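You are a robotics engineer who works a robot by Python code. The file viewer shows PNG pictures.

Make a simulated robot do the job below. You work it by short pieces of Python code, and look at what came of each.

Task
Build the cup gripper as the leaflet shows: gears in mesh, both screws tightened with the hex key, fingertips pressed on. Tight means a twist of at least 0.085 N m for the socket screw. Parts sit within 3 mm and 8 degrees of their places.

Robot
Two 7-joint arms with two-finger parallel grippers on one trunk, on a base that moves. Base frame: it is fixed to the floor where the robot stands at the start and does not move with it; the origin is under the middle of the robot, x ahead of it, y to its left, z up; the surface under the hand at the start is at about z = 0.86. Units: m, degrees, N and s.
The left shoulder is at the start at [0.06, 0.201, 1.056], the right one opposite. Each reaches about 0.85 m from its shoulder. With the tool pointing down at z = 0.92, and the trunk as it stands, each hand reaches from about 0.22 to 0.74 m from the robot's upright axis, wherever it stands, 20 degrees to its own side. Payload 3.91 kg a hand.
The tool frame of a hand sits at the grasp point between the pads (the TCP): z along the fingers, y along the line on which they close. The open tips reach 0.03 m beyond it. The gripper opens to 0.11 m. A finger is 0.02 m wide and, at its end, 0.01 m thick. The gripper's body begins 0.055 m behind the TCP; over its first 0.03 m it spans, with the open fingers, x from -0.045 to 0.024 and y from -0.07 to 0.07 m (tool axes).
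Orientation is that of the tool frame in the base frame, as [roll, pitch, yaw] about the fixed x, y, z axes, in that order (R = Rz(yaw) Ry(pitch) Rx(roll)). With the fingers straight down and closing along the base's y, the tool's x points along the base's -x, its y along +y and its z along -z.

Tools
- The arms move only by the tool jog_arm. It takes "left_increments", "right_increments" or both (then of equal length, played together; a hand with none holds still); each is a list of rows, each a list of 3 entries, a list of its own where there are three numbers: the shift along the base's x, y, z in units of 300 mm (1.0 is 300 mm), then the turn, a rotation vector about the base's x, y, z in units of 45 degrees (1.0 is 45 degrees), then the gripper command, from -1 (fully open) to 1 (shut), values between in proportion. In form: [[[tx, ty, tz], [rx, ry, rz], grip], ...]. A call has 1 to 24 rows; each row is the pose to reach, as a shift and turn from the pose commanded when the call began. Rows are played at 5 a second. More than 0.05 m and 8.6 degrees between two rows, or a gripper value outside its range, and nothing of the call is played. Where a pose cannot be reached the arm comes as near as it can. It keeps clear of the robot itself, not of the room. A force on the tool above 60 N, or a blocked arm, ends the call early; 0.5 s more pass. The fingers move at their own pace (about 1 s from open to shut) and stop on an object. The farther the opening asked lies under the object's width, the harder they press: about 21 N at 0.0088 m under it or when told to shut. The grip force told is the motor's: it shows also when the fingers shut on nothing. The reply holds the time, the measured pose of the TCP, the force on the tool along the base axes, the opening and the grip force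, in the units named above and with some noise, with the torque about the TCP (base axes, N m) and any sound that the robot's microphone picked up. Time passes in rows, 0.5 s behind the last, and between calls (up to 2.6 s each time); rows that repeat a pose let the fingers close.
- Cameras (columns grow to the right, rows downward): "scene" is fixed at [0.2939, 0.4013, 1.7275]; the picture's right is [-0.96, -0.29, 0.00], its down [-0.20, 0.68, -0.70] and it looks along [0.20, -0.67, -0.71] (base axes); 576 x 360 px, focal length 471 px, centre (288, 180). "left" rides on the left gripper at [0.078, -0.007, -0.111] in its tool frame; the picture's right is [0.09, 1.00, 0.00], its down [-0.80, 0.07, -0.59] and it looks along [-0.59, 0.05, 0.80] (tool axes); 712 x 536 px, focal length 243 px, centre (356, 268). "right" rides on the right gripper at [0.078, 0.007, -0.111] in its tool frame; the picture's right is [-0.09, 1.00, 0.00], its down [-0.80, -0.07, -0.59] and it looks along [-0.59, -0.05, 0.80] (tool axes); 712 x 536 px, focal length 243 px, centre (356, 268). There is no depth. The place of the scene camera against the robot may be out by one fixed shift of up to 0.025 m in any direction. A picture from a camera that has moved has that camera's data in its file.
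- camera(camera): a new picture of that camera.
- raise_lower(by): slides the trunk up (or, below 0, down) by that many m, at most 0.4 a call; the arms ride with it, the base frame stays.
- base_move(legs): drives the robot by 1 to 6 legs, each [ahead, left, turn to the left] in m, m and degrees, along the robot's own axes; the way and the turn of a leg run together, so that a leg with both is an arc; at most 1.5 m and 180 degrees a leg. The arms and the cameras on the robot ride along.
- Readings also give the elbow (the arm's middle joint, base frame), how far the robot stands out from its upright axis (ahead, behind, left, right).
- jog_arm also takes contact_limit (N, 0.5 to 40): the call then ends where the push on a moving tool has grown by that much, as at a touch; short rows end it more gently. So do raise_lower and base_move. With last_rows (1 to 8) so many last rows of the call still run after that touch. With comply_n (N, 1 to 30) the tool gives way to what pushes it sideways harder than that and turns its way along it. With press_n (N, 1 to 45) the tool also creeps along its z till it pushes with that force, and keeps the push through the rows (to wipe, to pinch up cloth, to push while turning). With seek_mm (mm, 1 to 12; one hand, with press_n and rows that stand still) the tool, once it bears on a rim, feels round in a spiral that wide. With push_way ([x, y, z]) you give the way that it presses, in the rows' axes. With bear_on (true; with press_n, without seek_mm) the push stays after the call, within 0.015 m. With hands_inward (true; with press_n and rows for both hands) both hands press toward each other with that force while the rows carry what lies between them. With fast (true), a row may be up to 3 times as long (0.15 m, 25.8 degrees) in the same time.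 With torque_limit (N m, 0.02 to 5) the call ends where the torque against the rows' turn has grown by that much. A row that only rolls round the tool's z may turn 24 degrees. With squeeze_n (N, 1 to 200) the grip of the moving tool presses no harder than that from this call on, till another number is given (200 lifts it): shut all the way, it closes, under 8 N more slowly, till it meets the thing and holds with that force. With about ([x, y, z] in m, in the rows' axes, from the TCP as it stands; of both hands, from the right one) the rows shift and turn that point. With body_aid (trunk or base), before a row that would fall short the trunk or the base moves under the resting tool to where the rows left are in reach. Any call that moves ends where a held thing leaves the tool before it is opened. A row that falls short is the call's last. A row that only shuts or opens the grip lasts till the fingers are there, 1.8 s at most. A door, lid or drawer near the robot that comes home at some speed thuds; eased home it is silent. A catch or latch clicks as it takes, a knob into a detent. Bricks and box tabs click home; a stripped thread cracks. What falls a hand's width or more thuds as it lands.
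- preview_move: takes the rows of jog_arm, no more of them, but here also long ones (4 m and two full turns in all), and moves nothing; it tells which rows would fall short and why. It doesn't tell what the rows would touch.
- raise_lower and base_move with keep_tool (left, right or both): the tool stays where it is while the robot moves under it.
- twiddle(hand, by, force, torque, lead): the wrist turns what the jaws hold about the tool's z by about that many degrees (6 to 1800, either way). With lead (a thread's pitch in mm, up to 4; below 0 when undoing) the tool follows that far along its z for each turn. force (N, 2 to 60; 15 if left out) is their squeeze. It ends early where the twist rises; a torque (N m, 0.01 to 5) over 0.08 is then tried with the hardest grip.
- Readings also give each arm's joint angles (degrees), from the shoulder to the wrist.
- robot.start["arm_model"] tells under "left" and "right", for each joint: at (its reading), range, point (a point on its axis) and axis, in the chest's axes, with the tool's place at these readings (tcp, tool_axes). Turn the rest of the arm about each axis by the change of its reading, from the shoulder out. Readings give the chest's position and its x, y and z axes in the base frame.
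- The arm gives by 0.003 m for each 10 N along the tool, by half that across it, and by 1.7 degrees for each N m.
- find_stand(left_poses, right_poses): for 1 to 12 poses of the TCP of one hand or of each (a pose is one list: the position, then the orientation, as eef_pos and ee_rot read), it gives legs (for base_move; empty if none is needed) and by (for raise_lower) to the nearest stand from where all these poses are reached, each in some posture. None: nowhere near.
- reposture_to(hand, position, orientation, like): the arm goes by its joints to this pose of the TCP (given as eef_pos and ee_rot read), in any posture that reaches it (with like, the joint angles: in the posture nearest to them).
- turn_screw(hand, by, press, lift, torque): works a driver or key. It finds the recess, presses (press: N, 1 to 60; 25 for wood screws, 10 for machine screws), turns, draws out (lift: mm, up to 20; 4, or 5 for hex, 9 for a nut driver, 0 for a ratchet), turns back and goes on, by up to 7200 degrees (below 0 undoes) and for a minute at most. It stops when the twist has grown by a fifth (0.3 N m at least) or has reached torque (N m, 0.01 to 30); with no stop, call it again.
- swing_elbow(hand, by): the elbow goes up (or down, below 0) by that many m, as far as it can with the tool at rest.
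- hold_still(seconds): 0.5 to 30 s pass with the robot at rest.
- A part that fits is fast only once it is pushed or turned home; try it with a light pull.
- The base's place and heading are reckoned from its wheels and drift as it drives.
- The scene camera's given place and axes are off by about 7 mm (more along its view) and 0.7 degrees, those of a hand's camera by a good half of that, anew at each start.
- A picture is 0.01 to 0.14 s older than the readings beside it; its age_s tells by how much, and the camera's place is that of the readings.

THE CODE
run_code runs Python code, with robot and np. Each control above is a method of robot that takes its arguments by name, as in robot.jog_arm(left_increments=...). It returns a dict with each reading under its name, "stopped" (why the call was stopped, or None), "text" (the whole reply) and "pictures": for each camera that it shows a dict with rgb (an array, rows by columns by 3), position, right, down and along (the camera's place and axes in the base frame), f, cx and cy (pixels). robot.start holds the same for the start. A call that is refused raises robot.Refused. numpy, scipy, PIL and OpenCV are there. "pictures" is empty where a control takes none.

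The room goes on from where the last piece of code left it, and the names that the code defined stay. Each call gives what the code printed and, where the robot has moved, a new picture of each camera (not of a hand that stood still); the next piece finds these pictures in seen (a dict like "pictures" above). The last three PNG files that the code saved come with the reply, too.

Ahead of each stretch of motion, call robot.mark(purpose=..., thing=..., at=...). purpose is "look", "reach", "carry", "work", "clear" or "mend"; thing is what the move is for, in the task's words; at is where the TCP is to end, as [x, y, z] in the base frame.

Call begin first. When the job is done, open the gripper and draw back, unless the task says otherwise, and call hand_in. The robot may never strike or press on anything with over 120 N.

Request:
begin()

```text
The code runs in /workdir/runs/start0.
t: 0.0
left_eef_pos: [0.4297, 0.3133, 1.1196]
left_ee_rot: [179.9, -0.1, 180.0]
left_wrist_force: [0.3, 1.0, 0.4]
left_moment: [0.02, 0.04, -0.03]
left_grip_width: 0.1098
left_gripper_force: 0.1
left_joint angles: [0.2, 10.1, -2.1, 87.5, -19.9, 82.1, 0.4]
left_elbow: [0.1174, 0.3132, 1.3682]
right_eef_pos: [0.3387, -0.3398, 1.1134]
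right_ee_rot: [-180.0, -0.1, 180.0]
right_wrist_force: [-0.5, 0.2, 0.2]
right_moment: [0.03, -0.01, -0.02]
right_grip_width: 0.1098
right_gripper_force: 0.0
right_joint angles: [-13.5, -5.4, -19.9, 102.9, -22.1, 80.5, -3.0]
right_elbow: [0.0276, -0.3227, 1.3721]
trunk travel left (down, up): [-0.5, 0.09]
robot x, y, heading: [0.0008, 0.0022, 0.1]
stands out: [0.475, 0.287, 0.383, 0.41]
chest position: [0.0009, -0.0001, 1.0556]
chest axes: [[1.0, 0.0, -0.0012], [0.0, 1.0, 0.0001], [0.0012, -0.0001, 1.0]]
at 0 s; pictures: scene, right, left
```

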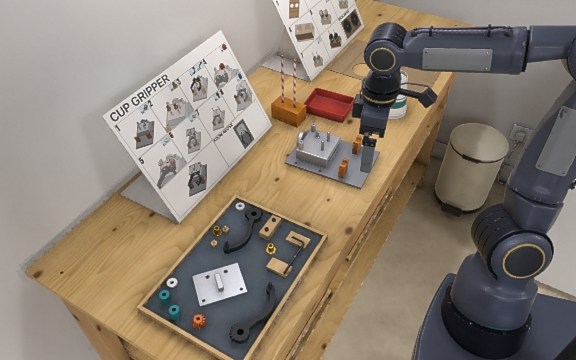

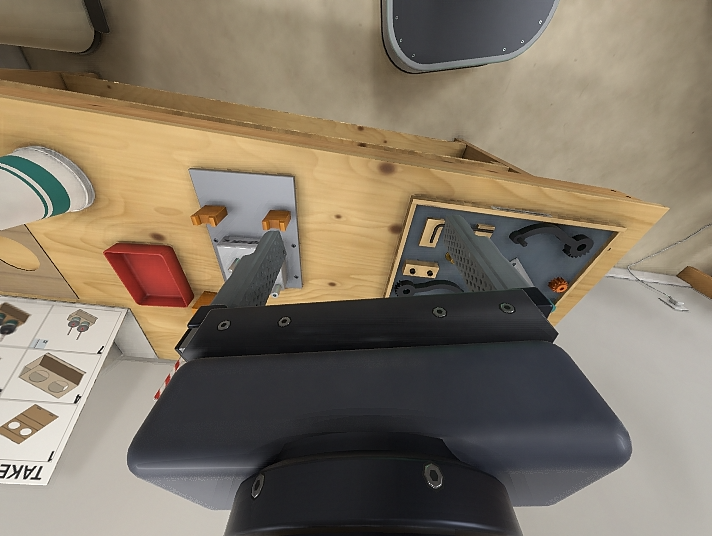

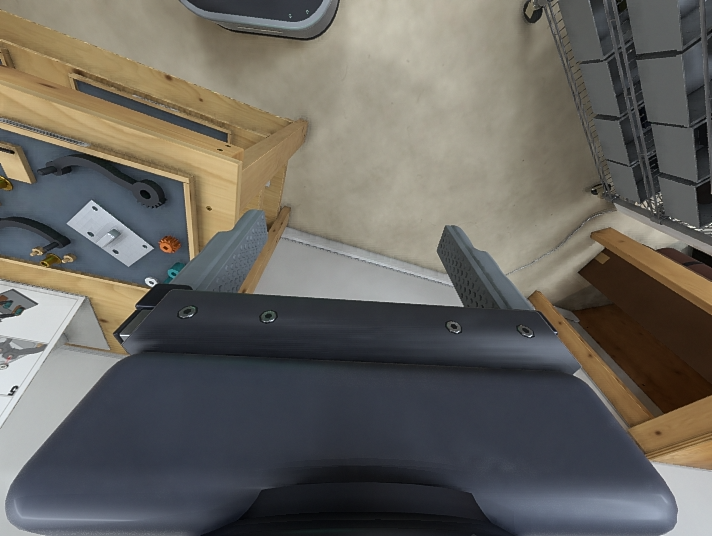

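```python
from PIL import Image
import cv2, os
print(robot.start.keys())
for k,p in robot.start['pictures'].items():
    print(k, {a:(np.round(b,4).tolist() if a!='rgb' else b.shape) for a,b in p.items()})
print(robot.start['arm_model'])
def crop(p,box,s,name):
    im=Image.fromarray(p['rgb'] if isinstance(p,dict) else p).crop(box)
    im=im.resize((int(im.width*s),int(im.height*s)),Image.LANCZOS); im.save(name)
P0=robot.start['pictures']
crop(P0['scene'],(90,20,290,230),5,'a.png')
crop(P0['scene'],(130,185,340,360),5,'b.png')
crop(P0['scene'],(260,50,420,200),6,'c.png')
print([m for m in dir(robot) if not m.startswith('_')])
```

```text
dict_keys(['stopped', 'text', 't', 'left_eef_pos', 'left_ee_rot', 'left_wrist_force', 'left_moment', 'left_grip_width', 'left_gripper_force', 'left_joint angles', 'left_elbow', 'right_eef_pos', 'right_ee_rot', 'right_wrist_force', 'right_moment', 'right_grip_width', 'right_gripper_force', 'right_joint angles', 'right_elbow', 'trunk travel left (down, up)', 'robot x, y, heading', 'stands out', 'chest position', 'chest axes', 'pictures', 'arm_model'])
scene {'position': [0.2939, 0.4013, 1.7275], 'right': [-0.9584, -0.2853, 0.0], 'down': [-0.2027, 0.681, -0.7036], 'along': [0.2007, -0.6744, -0.7106], 'f': 471.0, 'cx': 288.0, 'cy': 180.0, 'age_s': 0.1, 'rgb': (360, 576, 3)}
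right {'position': [0.2614, -0.3328, 1.2239], 'right': [0.0876, 0.9961, 0.0005], 'down': [0.8021, -0.0708, 0.5929], 'along': [0.5908, -0.0515, -0.8052], 'f': 243.3, 'cx': 356.0, 'cy': 268.0, 'age_s': 0.047, 'rgb': (536, 712, 3)}
left {'position': [0.3502, 0.3087, 1.2307], 'right': [-0.0877, 0.9961, -0.0002], 'down': [0.802, 0.0708, 0.5931], 'along': [0.5909, 0.0517, -0.8052], 'f': 243.3, 'cx': 356.0, 'cy': 268.0, 'age_s': 0.043, 'rgb': (536, 712, 3)}
{'left': {'at': [0.17, 10.06, -2.11, 87.48, -19.87, 82.13, 0.44], 'range': [[-129.0, 129.0], [-84.0, 118.0], [-147.0, 147.0], [2.0, 152.0], [-164.0, 164.0], [-115.0, 115.0], [-172.0, 172.0]], 'point': [[0.0589, 0.1463, -0.1509], [0.0588, 0.2015, 0.0003], [0.0764, 0.2358, 0.0941], [0.1174, 0.3158, 0.3129], [0.2164, 0.315, 0.2994], [0.4265, 0.3134, 0.2706], [0.4266, 0.3134, 0.2006]], 'axis': [[-0.0011, 0.343, 0.9394], [-0.0026, 0.9393, -0.343], [-0.1736, -0.3382, -0.9249], [-0.0388, 0.9408, -0.3367], [-0.9907, 0.0077, 0.1357], [0.0077, 1.0, 0.0], [-0.0012, 0.0, 1.0]], 'slides': [False, False, False, False, False, False, False], 'tcp': [0.4268, 0.3134, 0.0656], 'tool_axes': [[-1.0, 0.0, -0.0012], [0.0, 1.0, 0.0], [0.0012, 0.0, -1.0]]}, 'right': {'at': [-13.47, -5.37, -19.9, 102.91, -22.06, 80.53, -3.02], 'range': [[-129.0, 129.0], [-84.0, 118.0], [-147.0, 147.0], [2.0, 152.0], [-164.0, 164.0], [-115.0, 115.0], [-172.0, 172.0]], 'point': [[0.0589, -0.1462, -0.1509], [0.0588, -0.2013, 0.0003], [0.0494, -0.238, 0.0944], [0.0276, -0.3236, 0.3139], [0.126, -0.3288, 0.2976], [0.335, -0.3398, 0.2629], [0.3351, -0.3398, 0.1929]], 'axis': [[0.0011, 0.3428, -0.9394], [-0.2333, 0.9136, 0.3331], [-0.0921, -0.3618, 0.9277], [0.1101, 0.9222, 0.3706], [0.9852, -0.052, -0.1634], [0.0527, 0.9986, 0.0001], [0.0012, 0.0001, -1.0]], 'slides': [False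, False, False, False, False, False, False], 'tcp': [0.3353, -0.3398, 0.0579], 'tool_axes': [[-1.0, 0.0, -0.0012], [0.0, 1.0, 0.0001], [0.0012, 0.0001, -1.0]]}}
['Refused', 'start']
at 0 s; pictures: a.png, b.png, c.png
```

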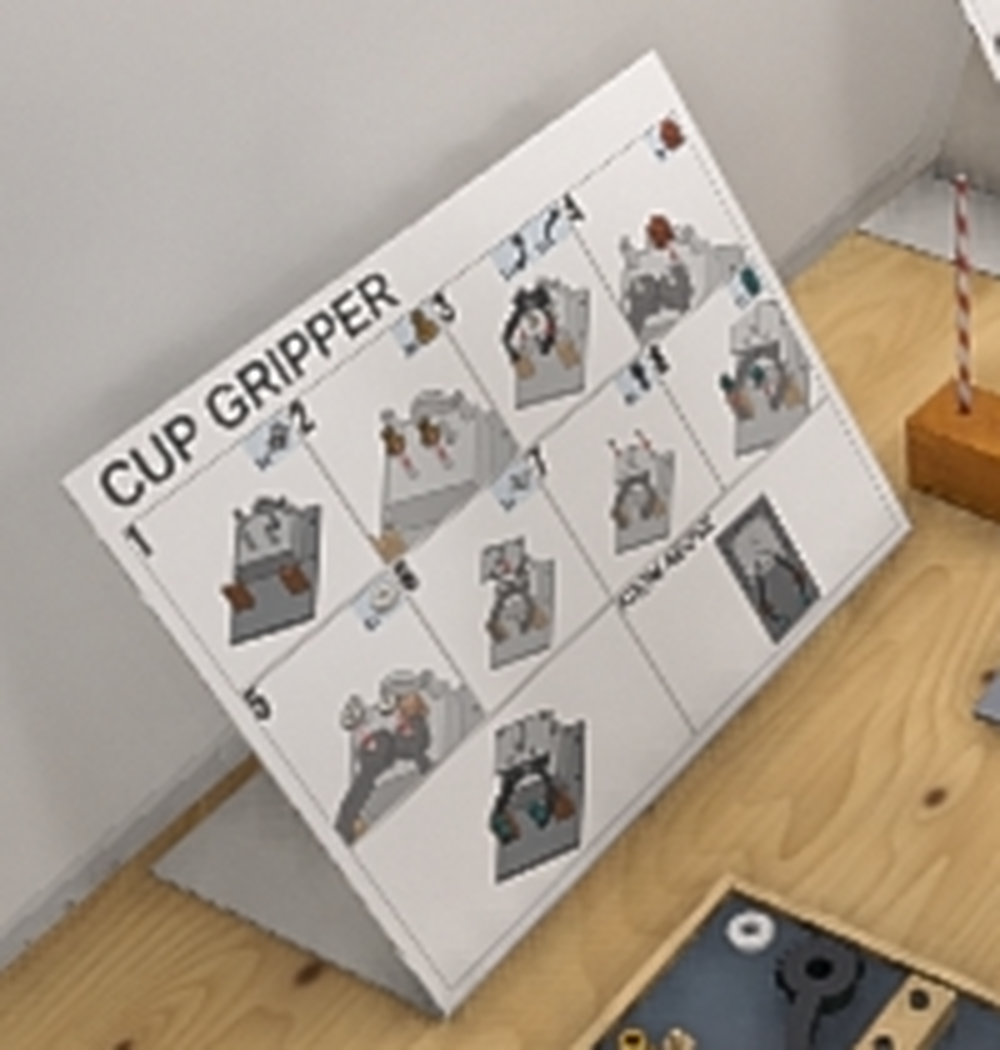

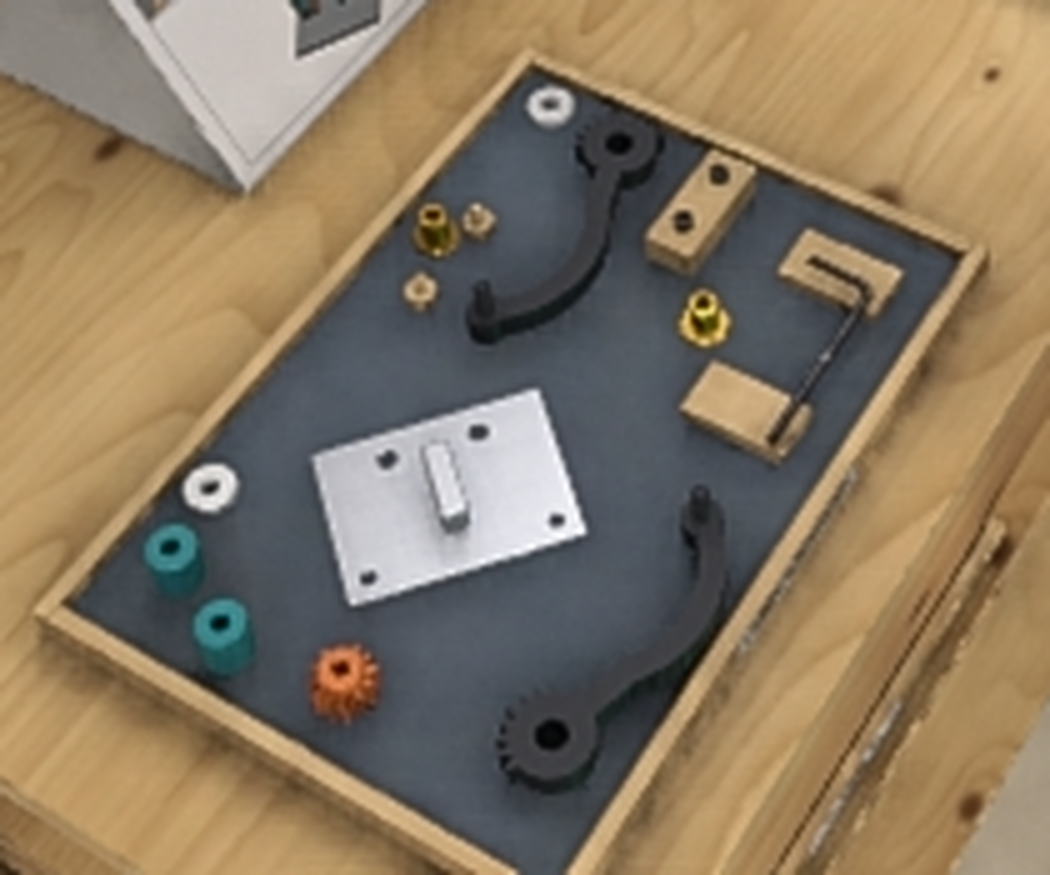

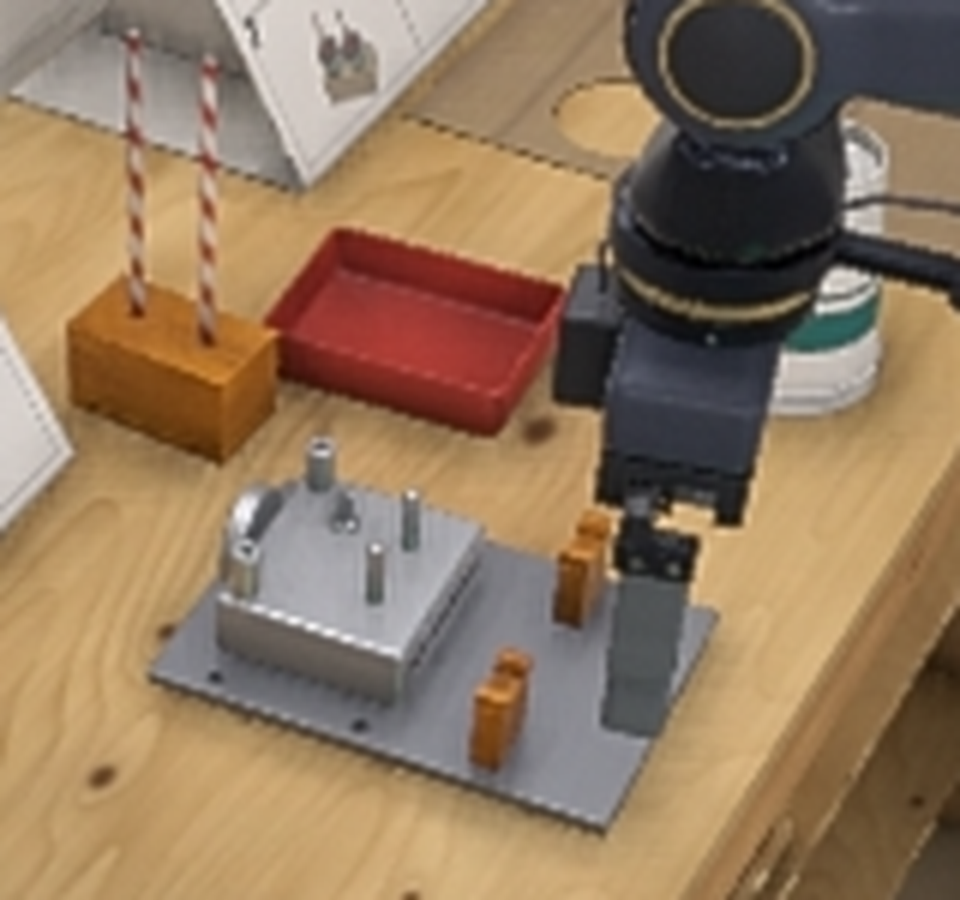

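```python
from scipy.spatial.transform import Rotation as Rot
def ray(p,u,v):
    d=np.array(p['along'])+np.array(p['right'])*(u-p['cx'])/p['f']+np.array(p['down'])*(v-p['cy'])/p['f']
    return np.array(p['position']),d/np.linalg.norm(d)
def hit(p,u,v,z):
    o,d=ray(p,u,v); return o+d*(z-o[2])/d[2]
def proj(p,X):
    X=np.asarray(X,float)-np.array(p['position'])
    a=X@np.array(p['along'])
    return np.stack([p['cx']+p['f']*(X@np.array(p['right']))/a,p['cy']+p['f']*(X@np.array(p['down']))/a],-1)
def tri(obs):
    A=np.zeros((3,3));b=np.zeros(3)
    for p,u,v in obs:
        o,d=ray(p,u,v);M=np.eye(3)-np.outer(d,d);A+=M;b+=M@o
    X=np.linalg.solve(A,b)
    return X,[np.round(proj(p,X)-[u,v],1).tolist() for p,u,v in obs]
def snap(cam,n=4):
    ps=[robot.camera(camera=cam)['pictures'][cam] for i in range(n)]
    p=dict(ps[-1]); p['rgb']=np.mean([q['rgb'].astype(float) for q in ps],0).round().astype(np.uint8)
    for k in ['position','right','down','along']: p[k]=np.mean([q[k] for q in ps],0)
    return p
r=robot.camera(camera='scene'); print(r['text'])
S0=snap('scene',8); R0=snap('right',6); L0=snap('left',6)
def ortho(p,z,x0,x1,y0,y1,res,name=None,grid=0.05):
    # up = +x, left = +y
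    xs=np.arange(x1,x0,-res); ys=np.arange(y1,y0,-res)
    X,Y=np.meshgrid(xs,ys,indexing='ij')
    uv=proj(p,np.stack([X,Y,np.full_like(X,z)],-1)).astype(np.float32)
    im=cv2.remap(p['rgb'],uv[...,0]-0.5,uv[...,1]-0.5,cv2.INTER_CUBIC)
    if grid:
        for x in np.arange(np.ceil(x0/grid)*grid,x1,grid):
            r_=int(round((x1-x)/res)); cv2.line(im,(0,r_),(10,r_),(255,0,0),1); cv2.putText(im,'%.3f'%x,(12,r_+4),0,0.4,(255,255,0),1)
            for y in np.arange(np.ceil(y0/grid)*grid,y1,grid):
                c=int(round((y1-y)/res)); cv2.drawMarker(im,(c,r_),(255,0,0),0,6,1)
        for y in np.arange(np.ceil(y0/grid)*grid,y1,grid):
            c=int(round((y1-y)/res)); cv2.putText(im,'%.3f'%y,(c-20,12),0,0.4,(255,255,0),1)
    if name: Image.fromarray(im).save(name)
    return im
ortho(S0,0.86,0.15,0.95,-0.8,0.35,0.001,'a.png',0.1)
ortho(R0,0.86,0.15,0.95,-0.8,0.35,0.001,'b.png',0.1)
ortho(L0,0.86,0.15,0.95,-0.8,0.35,0.001,'c.png',0.1)
```

```text
taken
at 0 s; pictures: a.png, b.png, c.png
```

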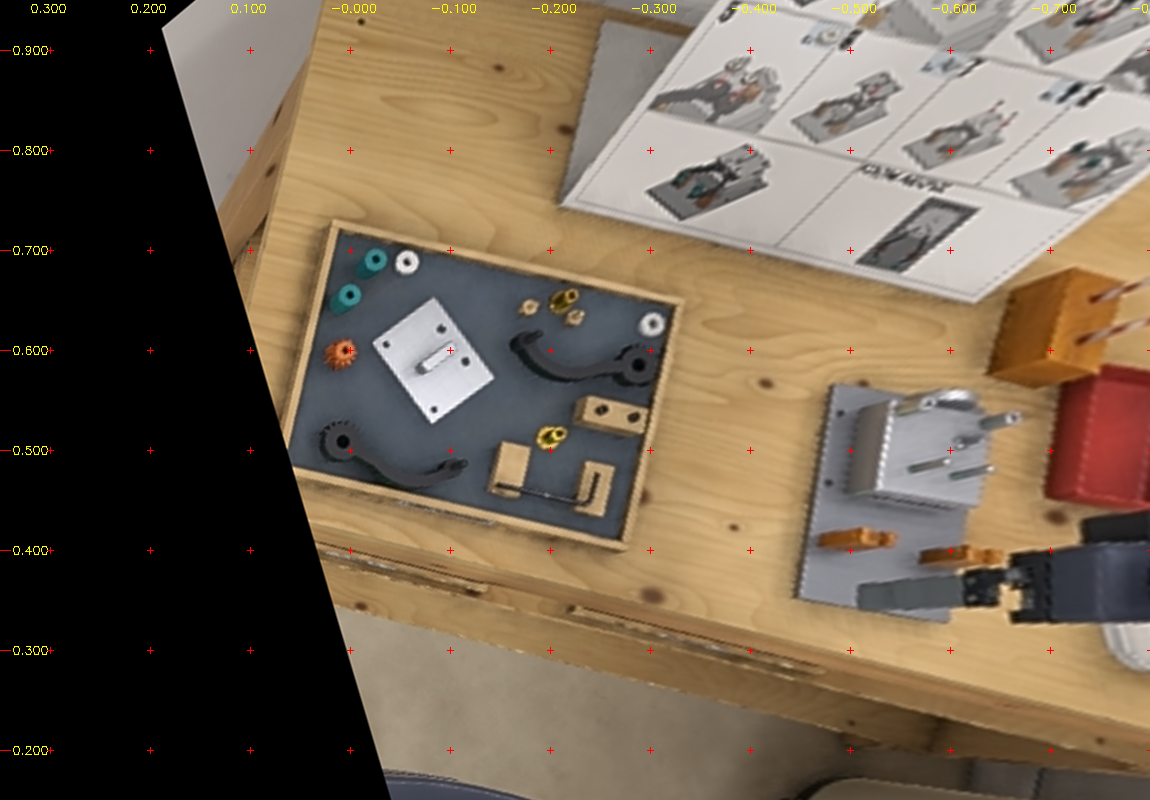

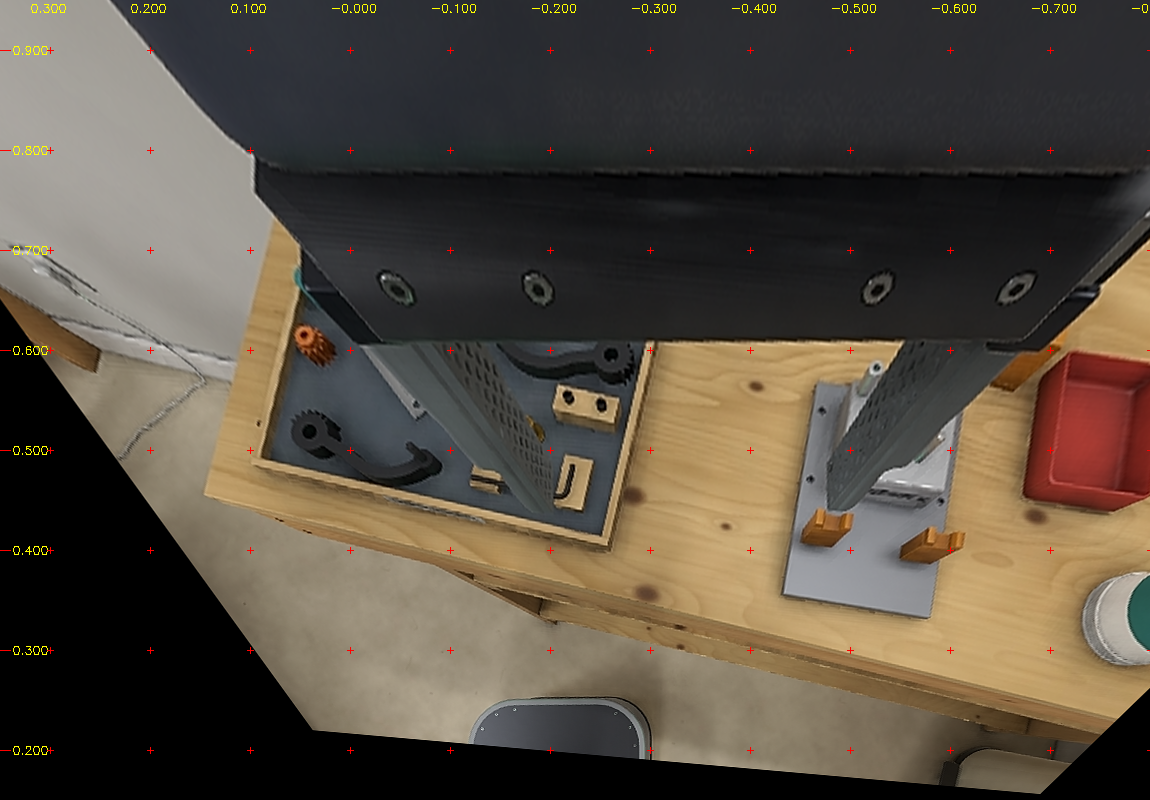

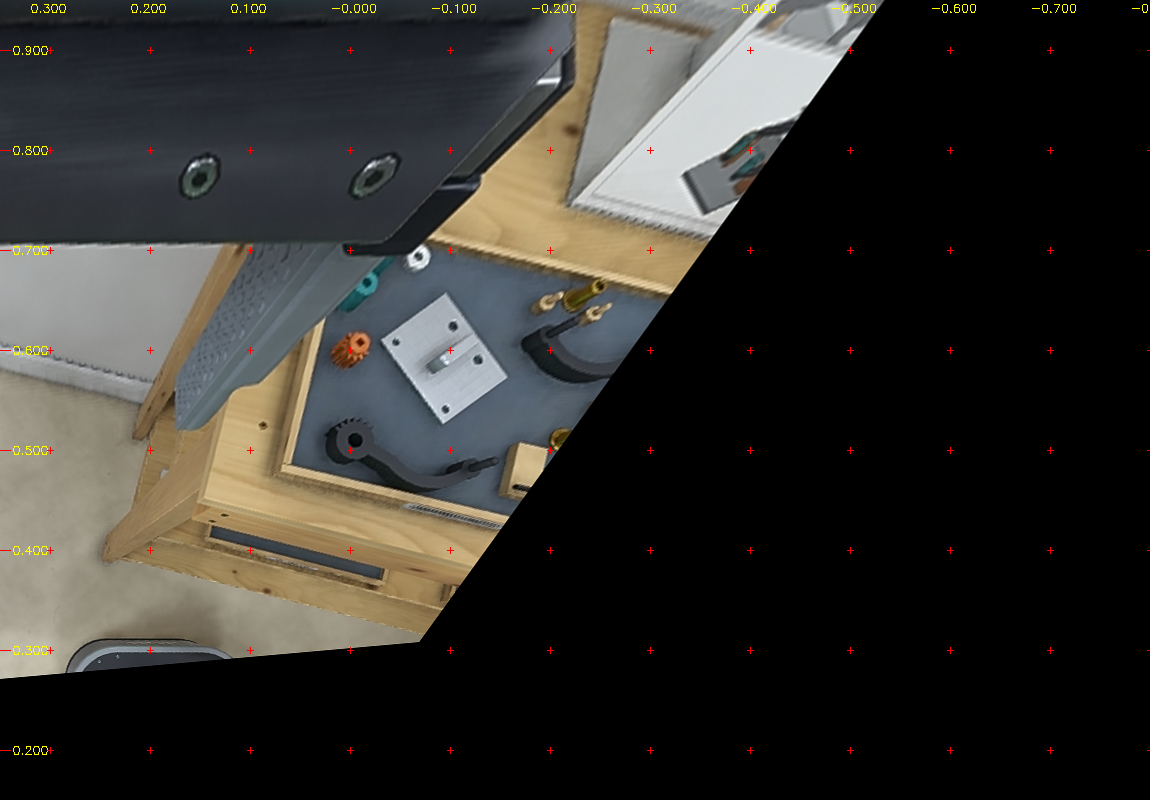

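```python
S0=snap('scene',16)
src=np.float32([[102.4,116.6],[221,29.6],[272.4,125],[179.4,223]])-0.5
dst=np.float32([[0,0],[1400,0],[1400,1000],[0,1000]])
H=cv2.getPerspectiveTransform(src,dst)
im=cv2.warpPerspective(S0['rgb'],H,(1400,1000),flags=cv2.INTER_LANCZOS4)
Image.fromarray(im).save('a.png')
crop(R0,(150,130,350,330),5,'b.png')
crop(L0,(0,110,240,330),5,'c.png')
print(hit(S0,179.4,223,0.86),hit(S0,272.4,125,0.86))
```

```text
[ 0.74529283 -0.21049645  0.86      ] [ 0.64743978 -0.62637425  0.86      ]
at 0 s; pictures: a.png, b.png, c.png
```

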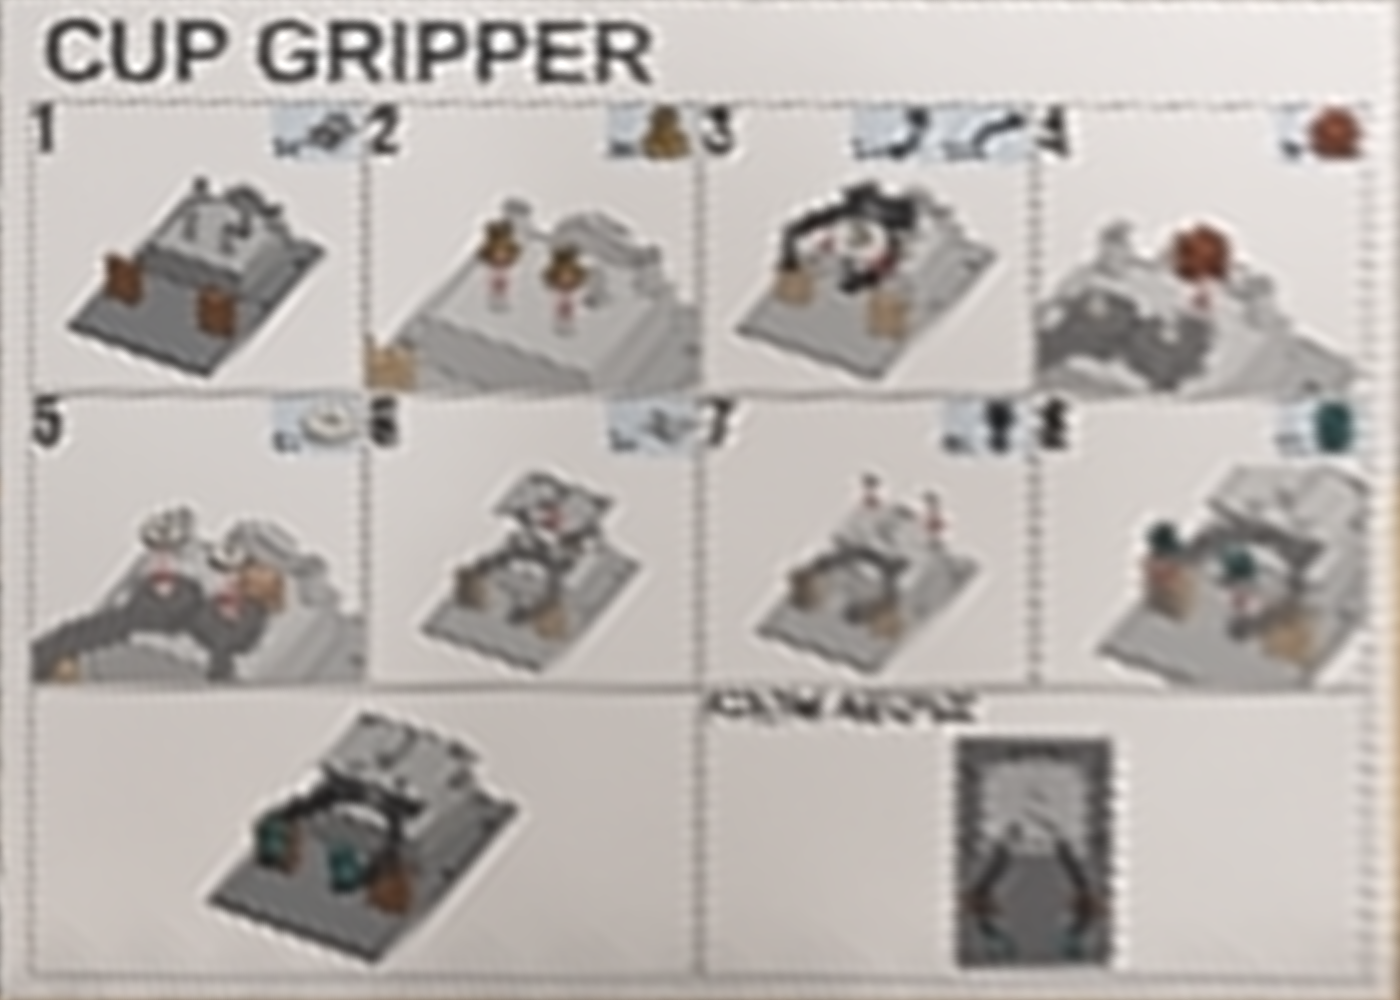

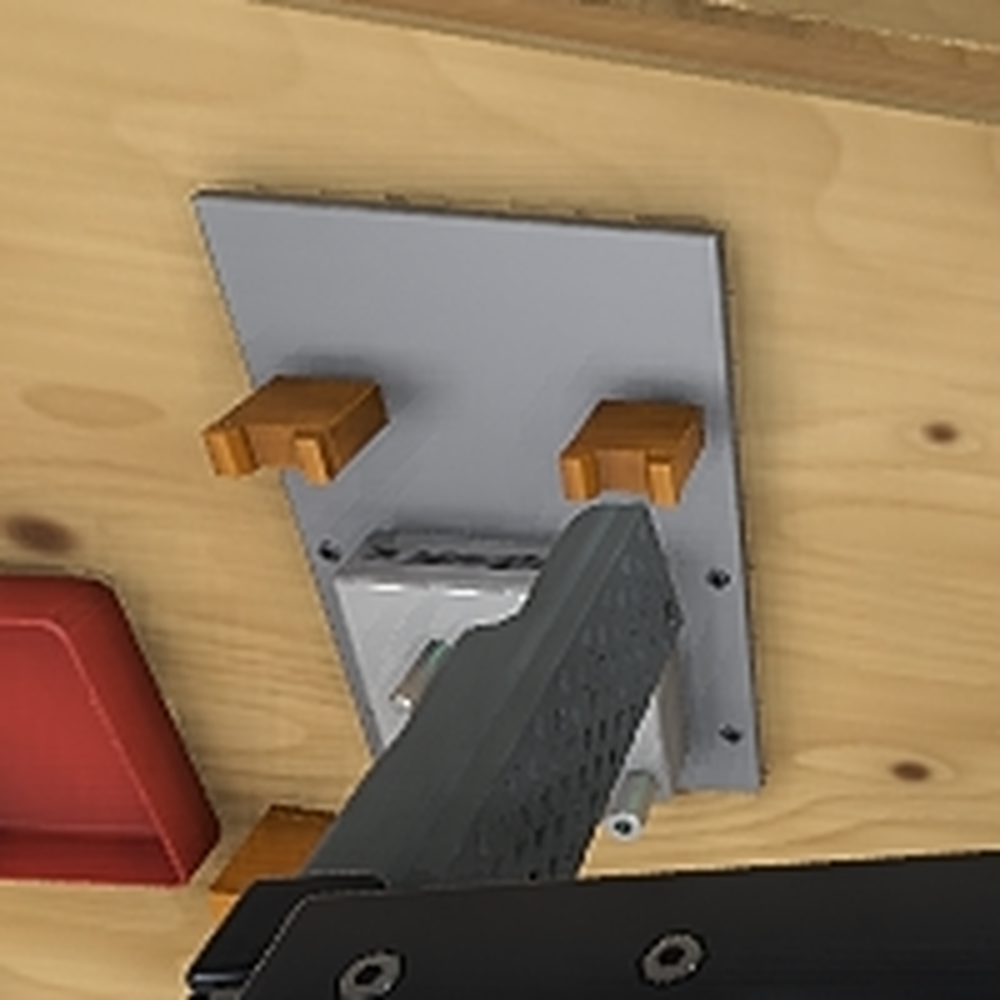

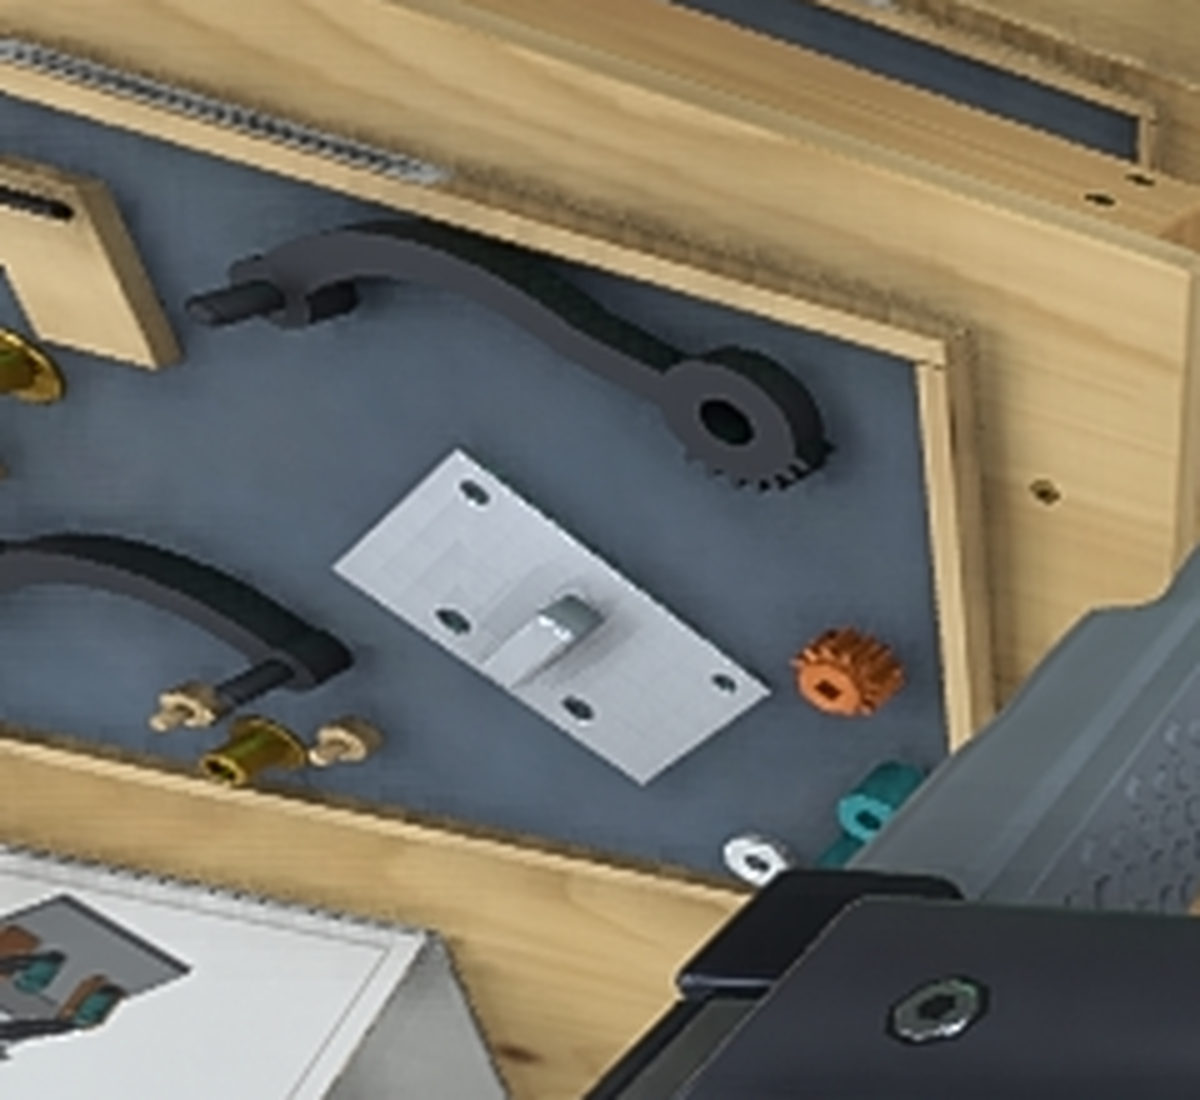

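```python
for i in range(4):
    r=robot.camera(camera='right'); p=r['pictures']['right']
    print([k for k in r.keys()], np.round(p['position'],5),np.round(p['along'],5),np.round(p['right'],5))
print(r['text'])
crop(R0,(390,180,640,320),5,'a.png')
crop(S0,(215,195,330,295),10,'b.png')
crop(S0,(280,115,385,195),11,'c.png')
print(robot.preview_move(right_increments=[[[1.1,1.1,-0.7],[0,0,0],0]]))
```

```text
['stopped', 'text', 'taken', 'pictures'] [ 0.2614 -0.3328  1.2239] [ 0.5908 -0.0515 -0.8052] [8.760e-02 9.961e-01 5.000e-04]
['stopped', 'text', 'taken', 'pictures'] [ 0.2614 -0.3328  1.2239] [ 0.5908 -0.0515 -0.8052] [8.760e-02 9.961e-01 5.000e-04]
['stopped', 'text', 'taken', 'pictures'] [ 0.2614 -0.3328  1.2239] [ 0.5908 -0.0515 -0.8052] [8.760e-02 9.961e-01 5.000e-04]
['stopped', 'text', 'taken', 'pictures'] [ 0.2614 -0.3328  1.2239] [ 0.5908 -0.0515 -0.8052] [8.760e-02 9.961e-01 5.000e-04]
taken
{'stopped': None, 'text': 'every row is in reach', 'every row is in reach': '', 'pictures': {}}
at 0 s; pictures: scene, a.png, b.png, c.png
```

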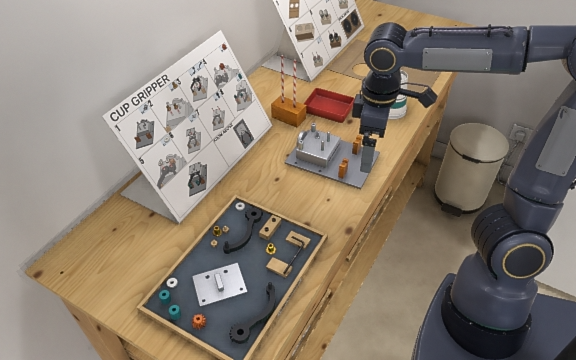

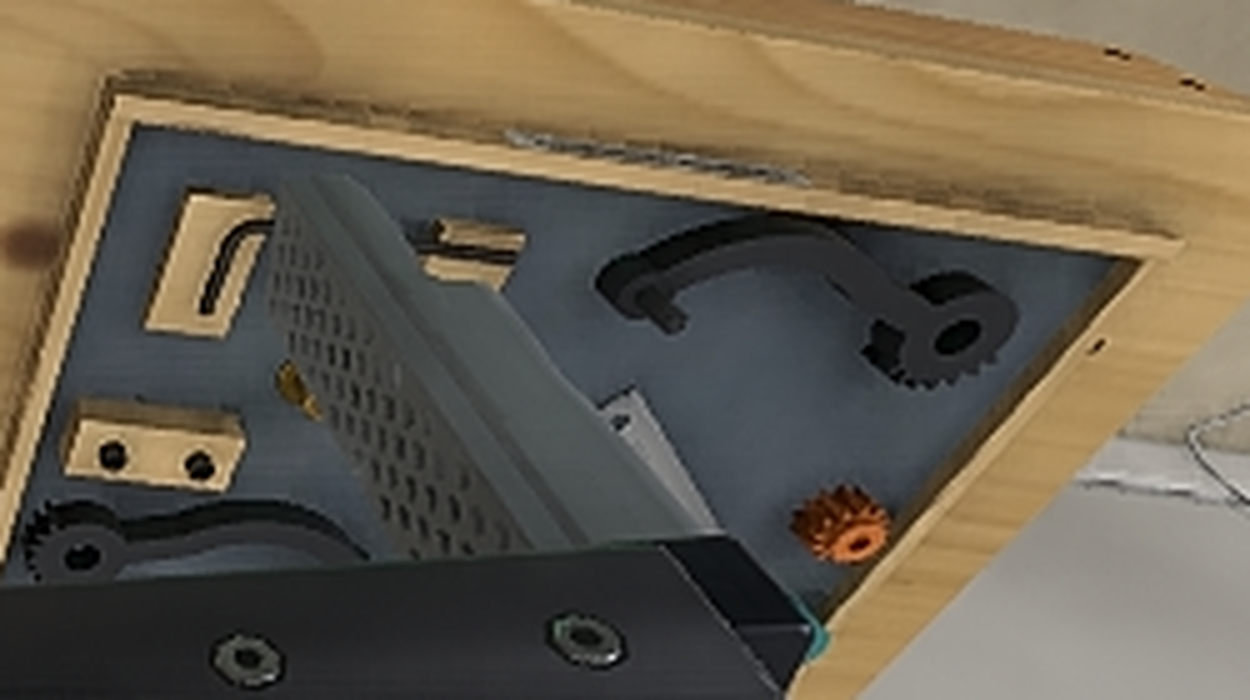

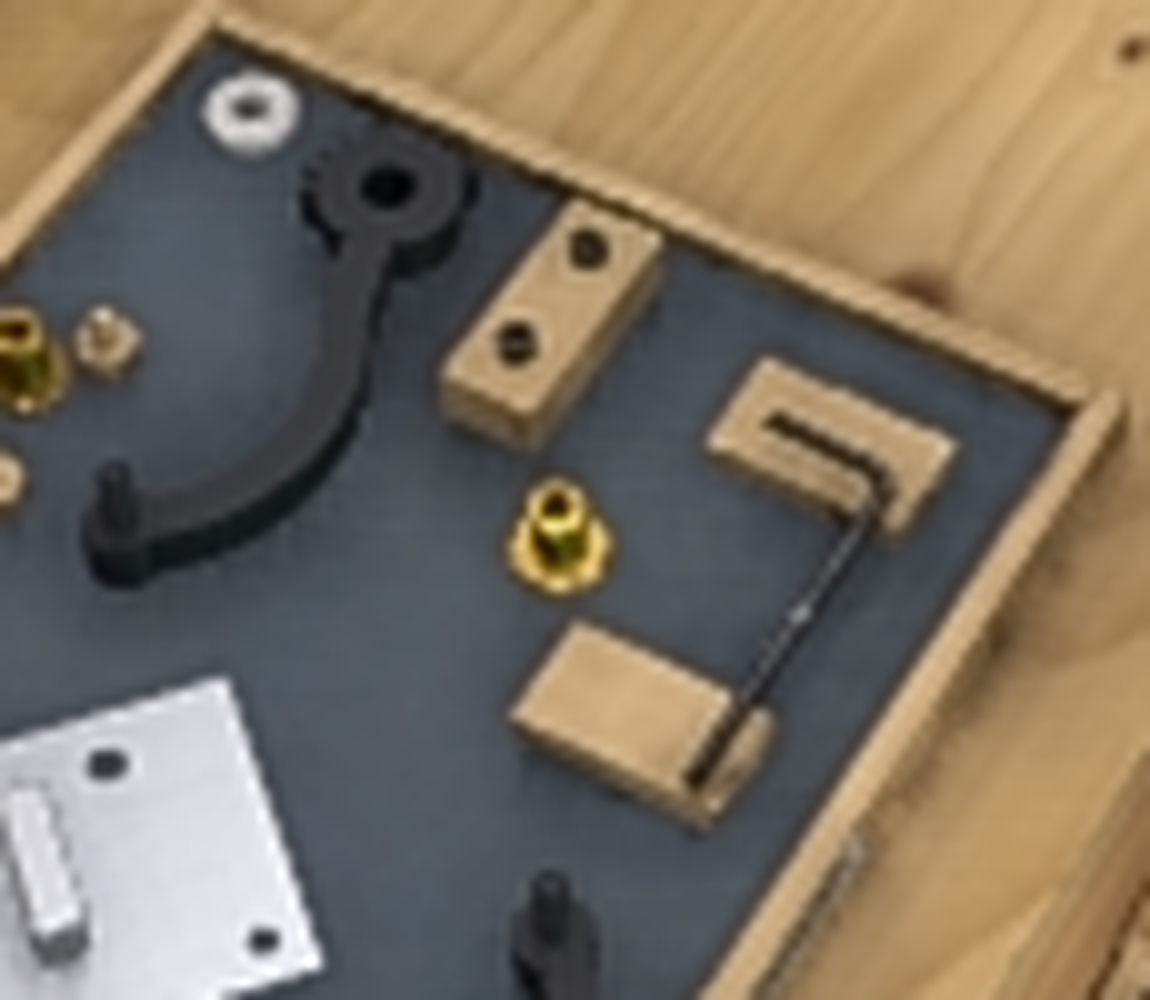

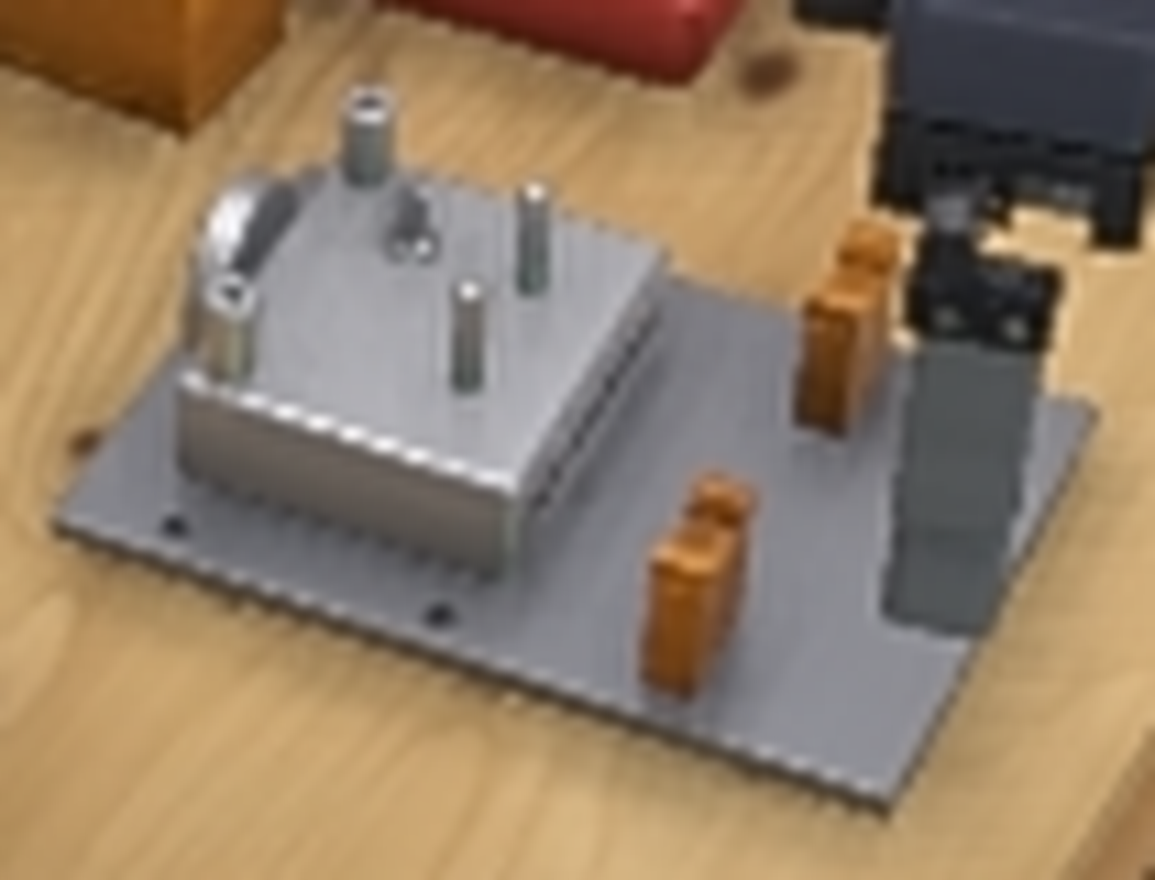

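```python
def pose(x,y,z,yaw=0): return [x,y,z,180,0,180+yaw]
rp=[pose(0.695,-0.05,0.90),pose(0.685,-0.01,0.90),pose(0.65,0.02,0.90),pose(0.6,0.025,0.9),pose(0.695,-0.05,1.0),pose(0.55,-0.57,0.95),pose(0.55,-0.57,1.08),pose(0.36,-0.53,0.93),pose(0.5,0.02,0.9)]
lp=[pose(0.46,-0.19,0.9,-13),pose(0.46,-0.19,1.05,-13)]
print(robot.find_stand(right_poses=rp,left_poses=lp)['text'])
for q in rp:
    d=(np.array(q[:3])-robot.start['right_eef_pos'])/0.3
    print(q[:3],robot.preview_move(right_increments=[[d.tolist(),[0,0,0],0]])['text'])
crop(R0,(200,190,560,380),3.5,'a.png')
crop(L0,(100,190,600,380),2.6,'b.png')
```

```text
legs: [[0.075, -0.075, 0.0], [0.0, 0.0, 15.0]]
by: 0.0
[0.695, -0.05, 0.9] every row is in reach
[0.685, -0.01, 0.9] every row is in reach
[0.65, 0.02, 0.9] every row is in reach
[0.6, 0.025, 0.9] every row is in reach
[0.695, -0.05, 1.0] right hand would fall short: row 1 (row 1: joint 4 at its end (1 is at the shoulder); short by 0.021 m and 0.0 degrees; no clear posture reaches the last pose from here; it does with the base 0.1 m ahead and 0.0 to the left; it does with the tool turned by [21.0, -21.0, 0.0] degrees about the base axes; with body_aid the robot looks for a place from which the rows are in reach)
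[0.55, -0.57, 0.95] every row is in reach
[0.55, -0.57, 1.08] every row is in reach
[0.36, -0.53, 0.93] every row is in reach
[0.5, 0.02, 0.9] every row is in reach
at 0 s; pictures: scene, a.png, b.png
```

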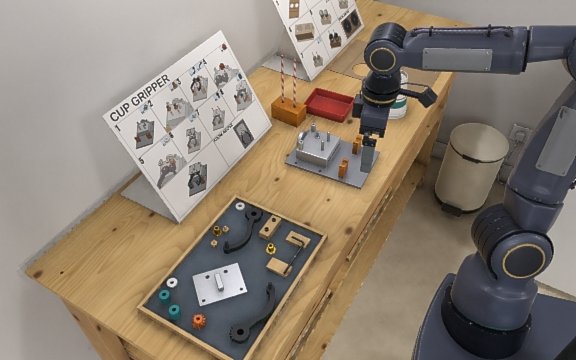

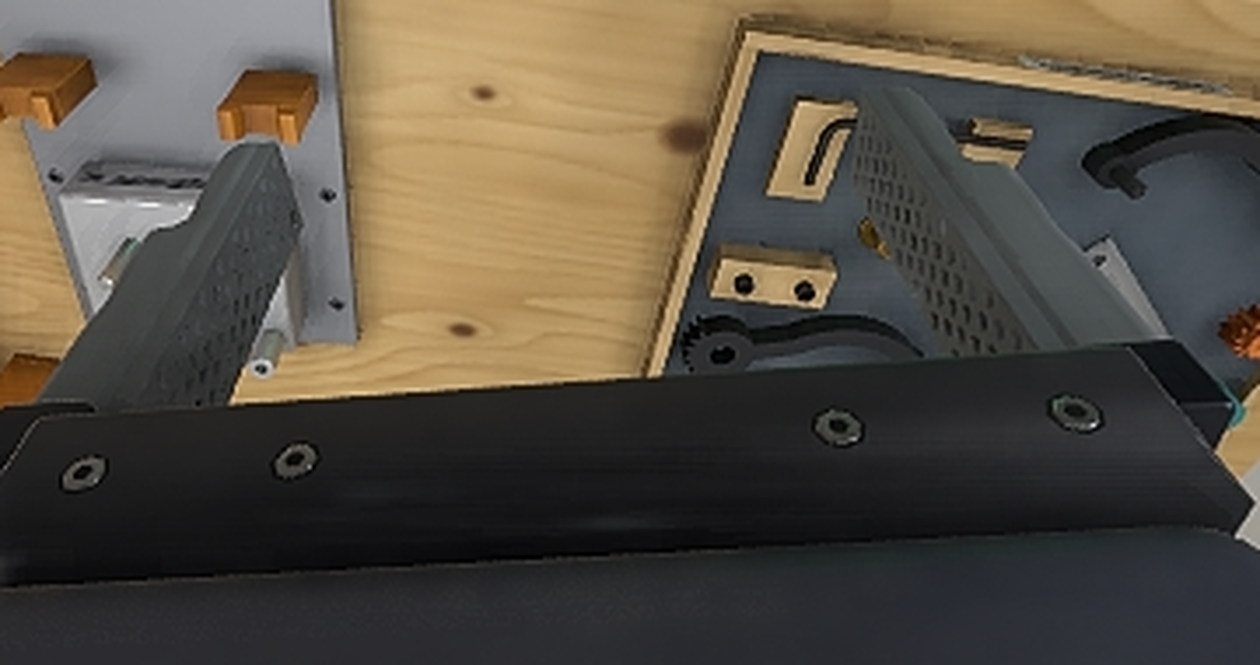

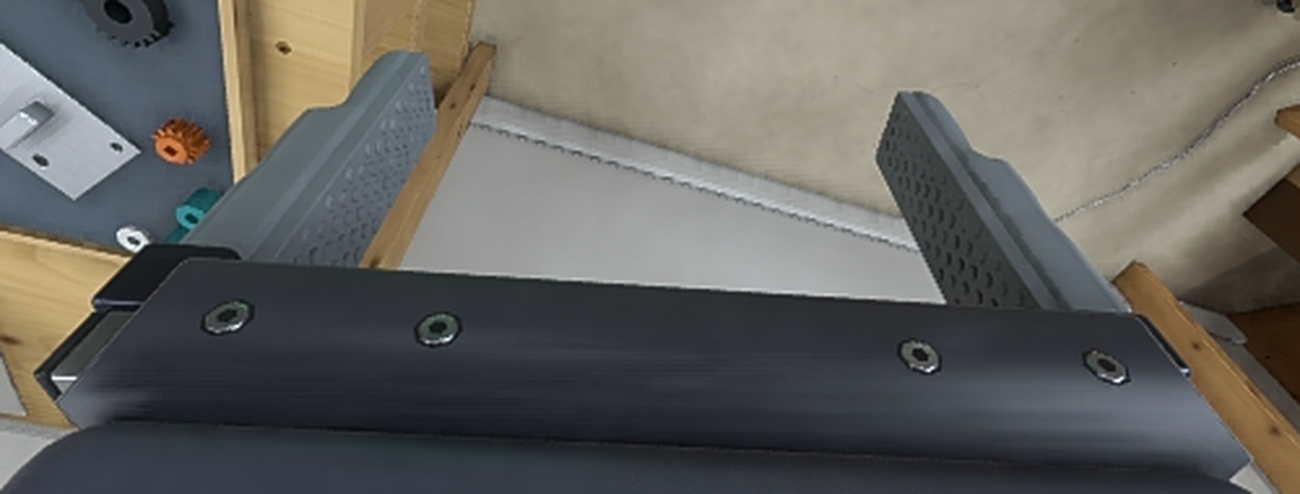

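```python
import pickle
LOG=[]; PICS={'S0':S0,'R0':R0,'L0':L0}
def RR(e): return Rot.from_euler('xyz',e,degrees=True)
def nomcam(h):
    p=robot.start['pictures'][h]
    return None
def show(r,h=None):
    for hh in ([h] if h else ['right']):
        print(hh,'t',r.get('t'),'pos',np.round(r[hh+'_eef_pos'],4),'rot',np.round(r[hh+'_ee_rot'],1),'F',r[hh+'_wrist_force'],'M',r[hh+'_moment'],'w',r[hh+'_grip_width'],'gf',r[hh+'_gripper_force'],'q',r[hh+'_joint angles'])
    if r['stopped']: print('STOPPED:',r['stopped'])
    extra=[l for l in r['text'].split('\n') if not any(l.startswith(k) for k in ['t:','left_','right_','trunk travel','robot x','stands out','chest '])]
    if extra: print('  >>',extra)
robot.mark(purpose='reach',thing='brass bushing',at=[0.405,-0.34,1.113])
r=robot.base_move(legs=[[0.065,0,0]]); LAST=r
print(r['text']); print(r['pictures'].keys())
R1=snap('right',4); L1=snap('left',4)
print(R1['position'],L1['position'],R1['right'])
```

```text
t: 1.6
left_eef_pos: [0.4948, 0.3137, 1.1204]
left_ee_rot: [179.9, -0.1, 180.0]
left_wrist_force: [1.3, 0.5, 0.7]
left_moment: [0.01, 0.0, 0.01]
left_grip_width: 0.1098
left_gripper_force: 0.2
left_joint angles: [0.1, 10.1, -2.1, 87.4, -19.9, 82.2, 0.5]
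left_elbow: [0.1807, 0.3169, 1.3683]
right_eef_pos: [0.4028, -0.3406, 1.1124]
right_ee_rot: [-180.0, -0.1, 180.0]
right_wrist_force: [-0.4, 0.4, 0.2]
right_moment: [-0.03, 0.0, 0.01]
right_grip_width: 0.1098
right_gripper_force: 0.1
right_joint angles: [-13.5, -5.4, -19.9, 102.9, -22.1, 80.6, -3.0]
right_elbow: [0.0947, -0.3244, 1.3726]
trunk travel left (down, up): [-0.5, 0.09]
robot x, y, heading: [0.0623, 0.0031, -0.1]
stands out: [0.474, 0.287, 0.383, 0.41]
chest position: [0.0662, -0.0006, 1.0564]
chest axes: [[1.0, 0.0, -0.001], [0.0, 1.0, 0.0001], [0.001, -0.0001, 1.0]]
dict_keys([])
[ 0.3246 -0.3329  1.224 ] [0.4149 0.3073 1.232 ] [ 8.89e-02  9.96e-01 -8.00e-04]
at 2 s; pictures: scene, right, left
```

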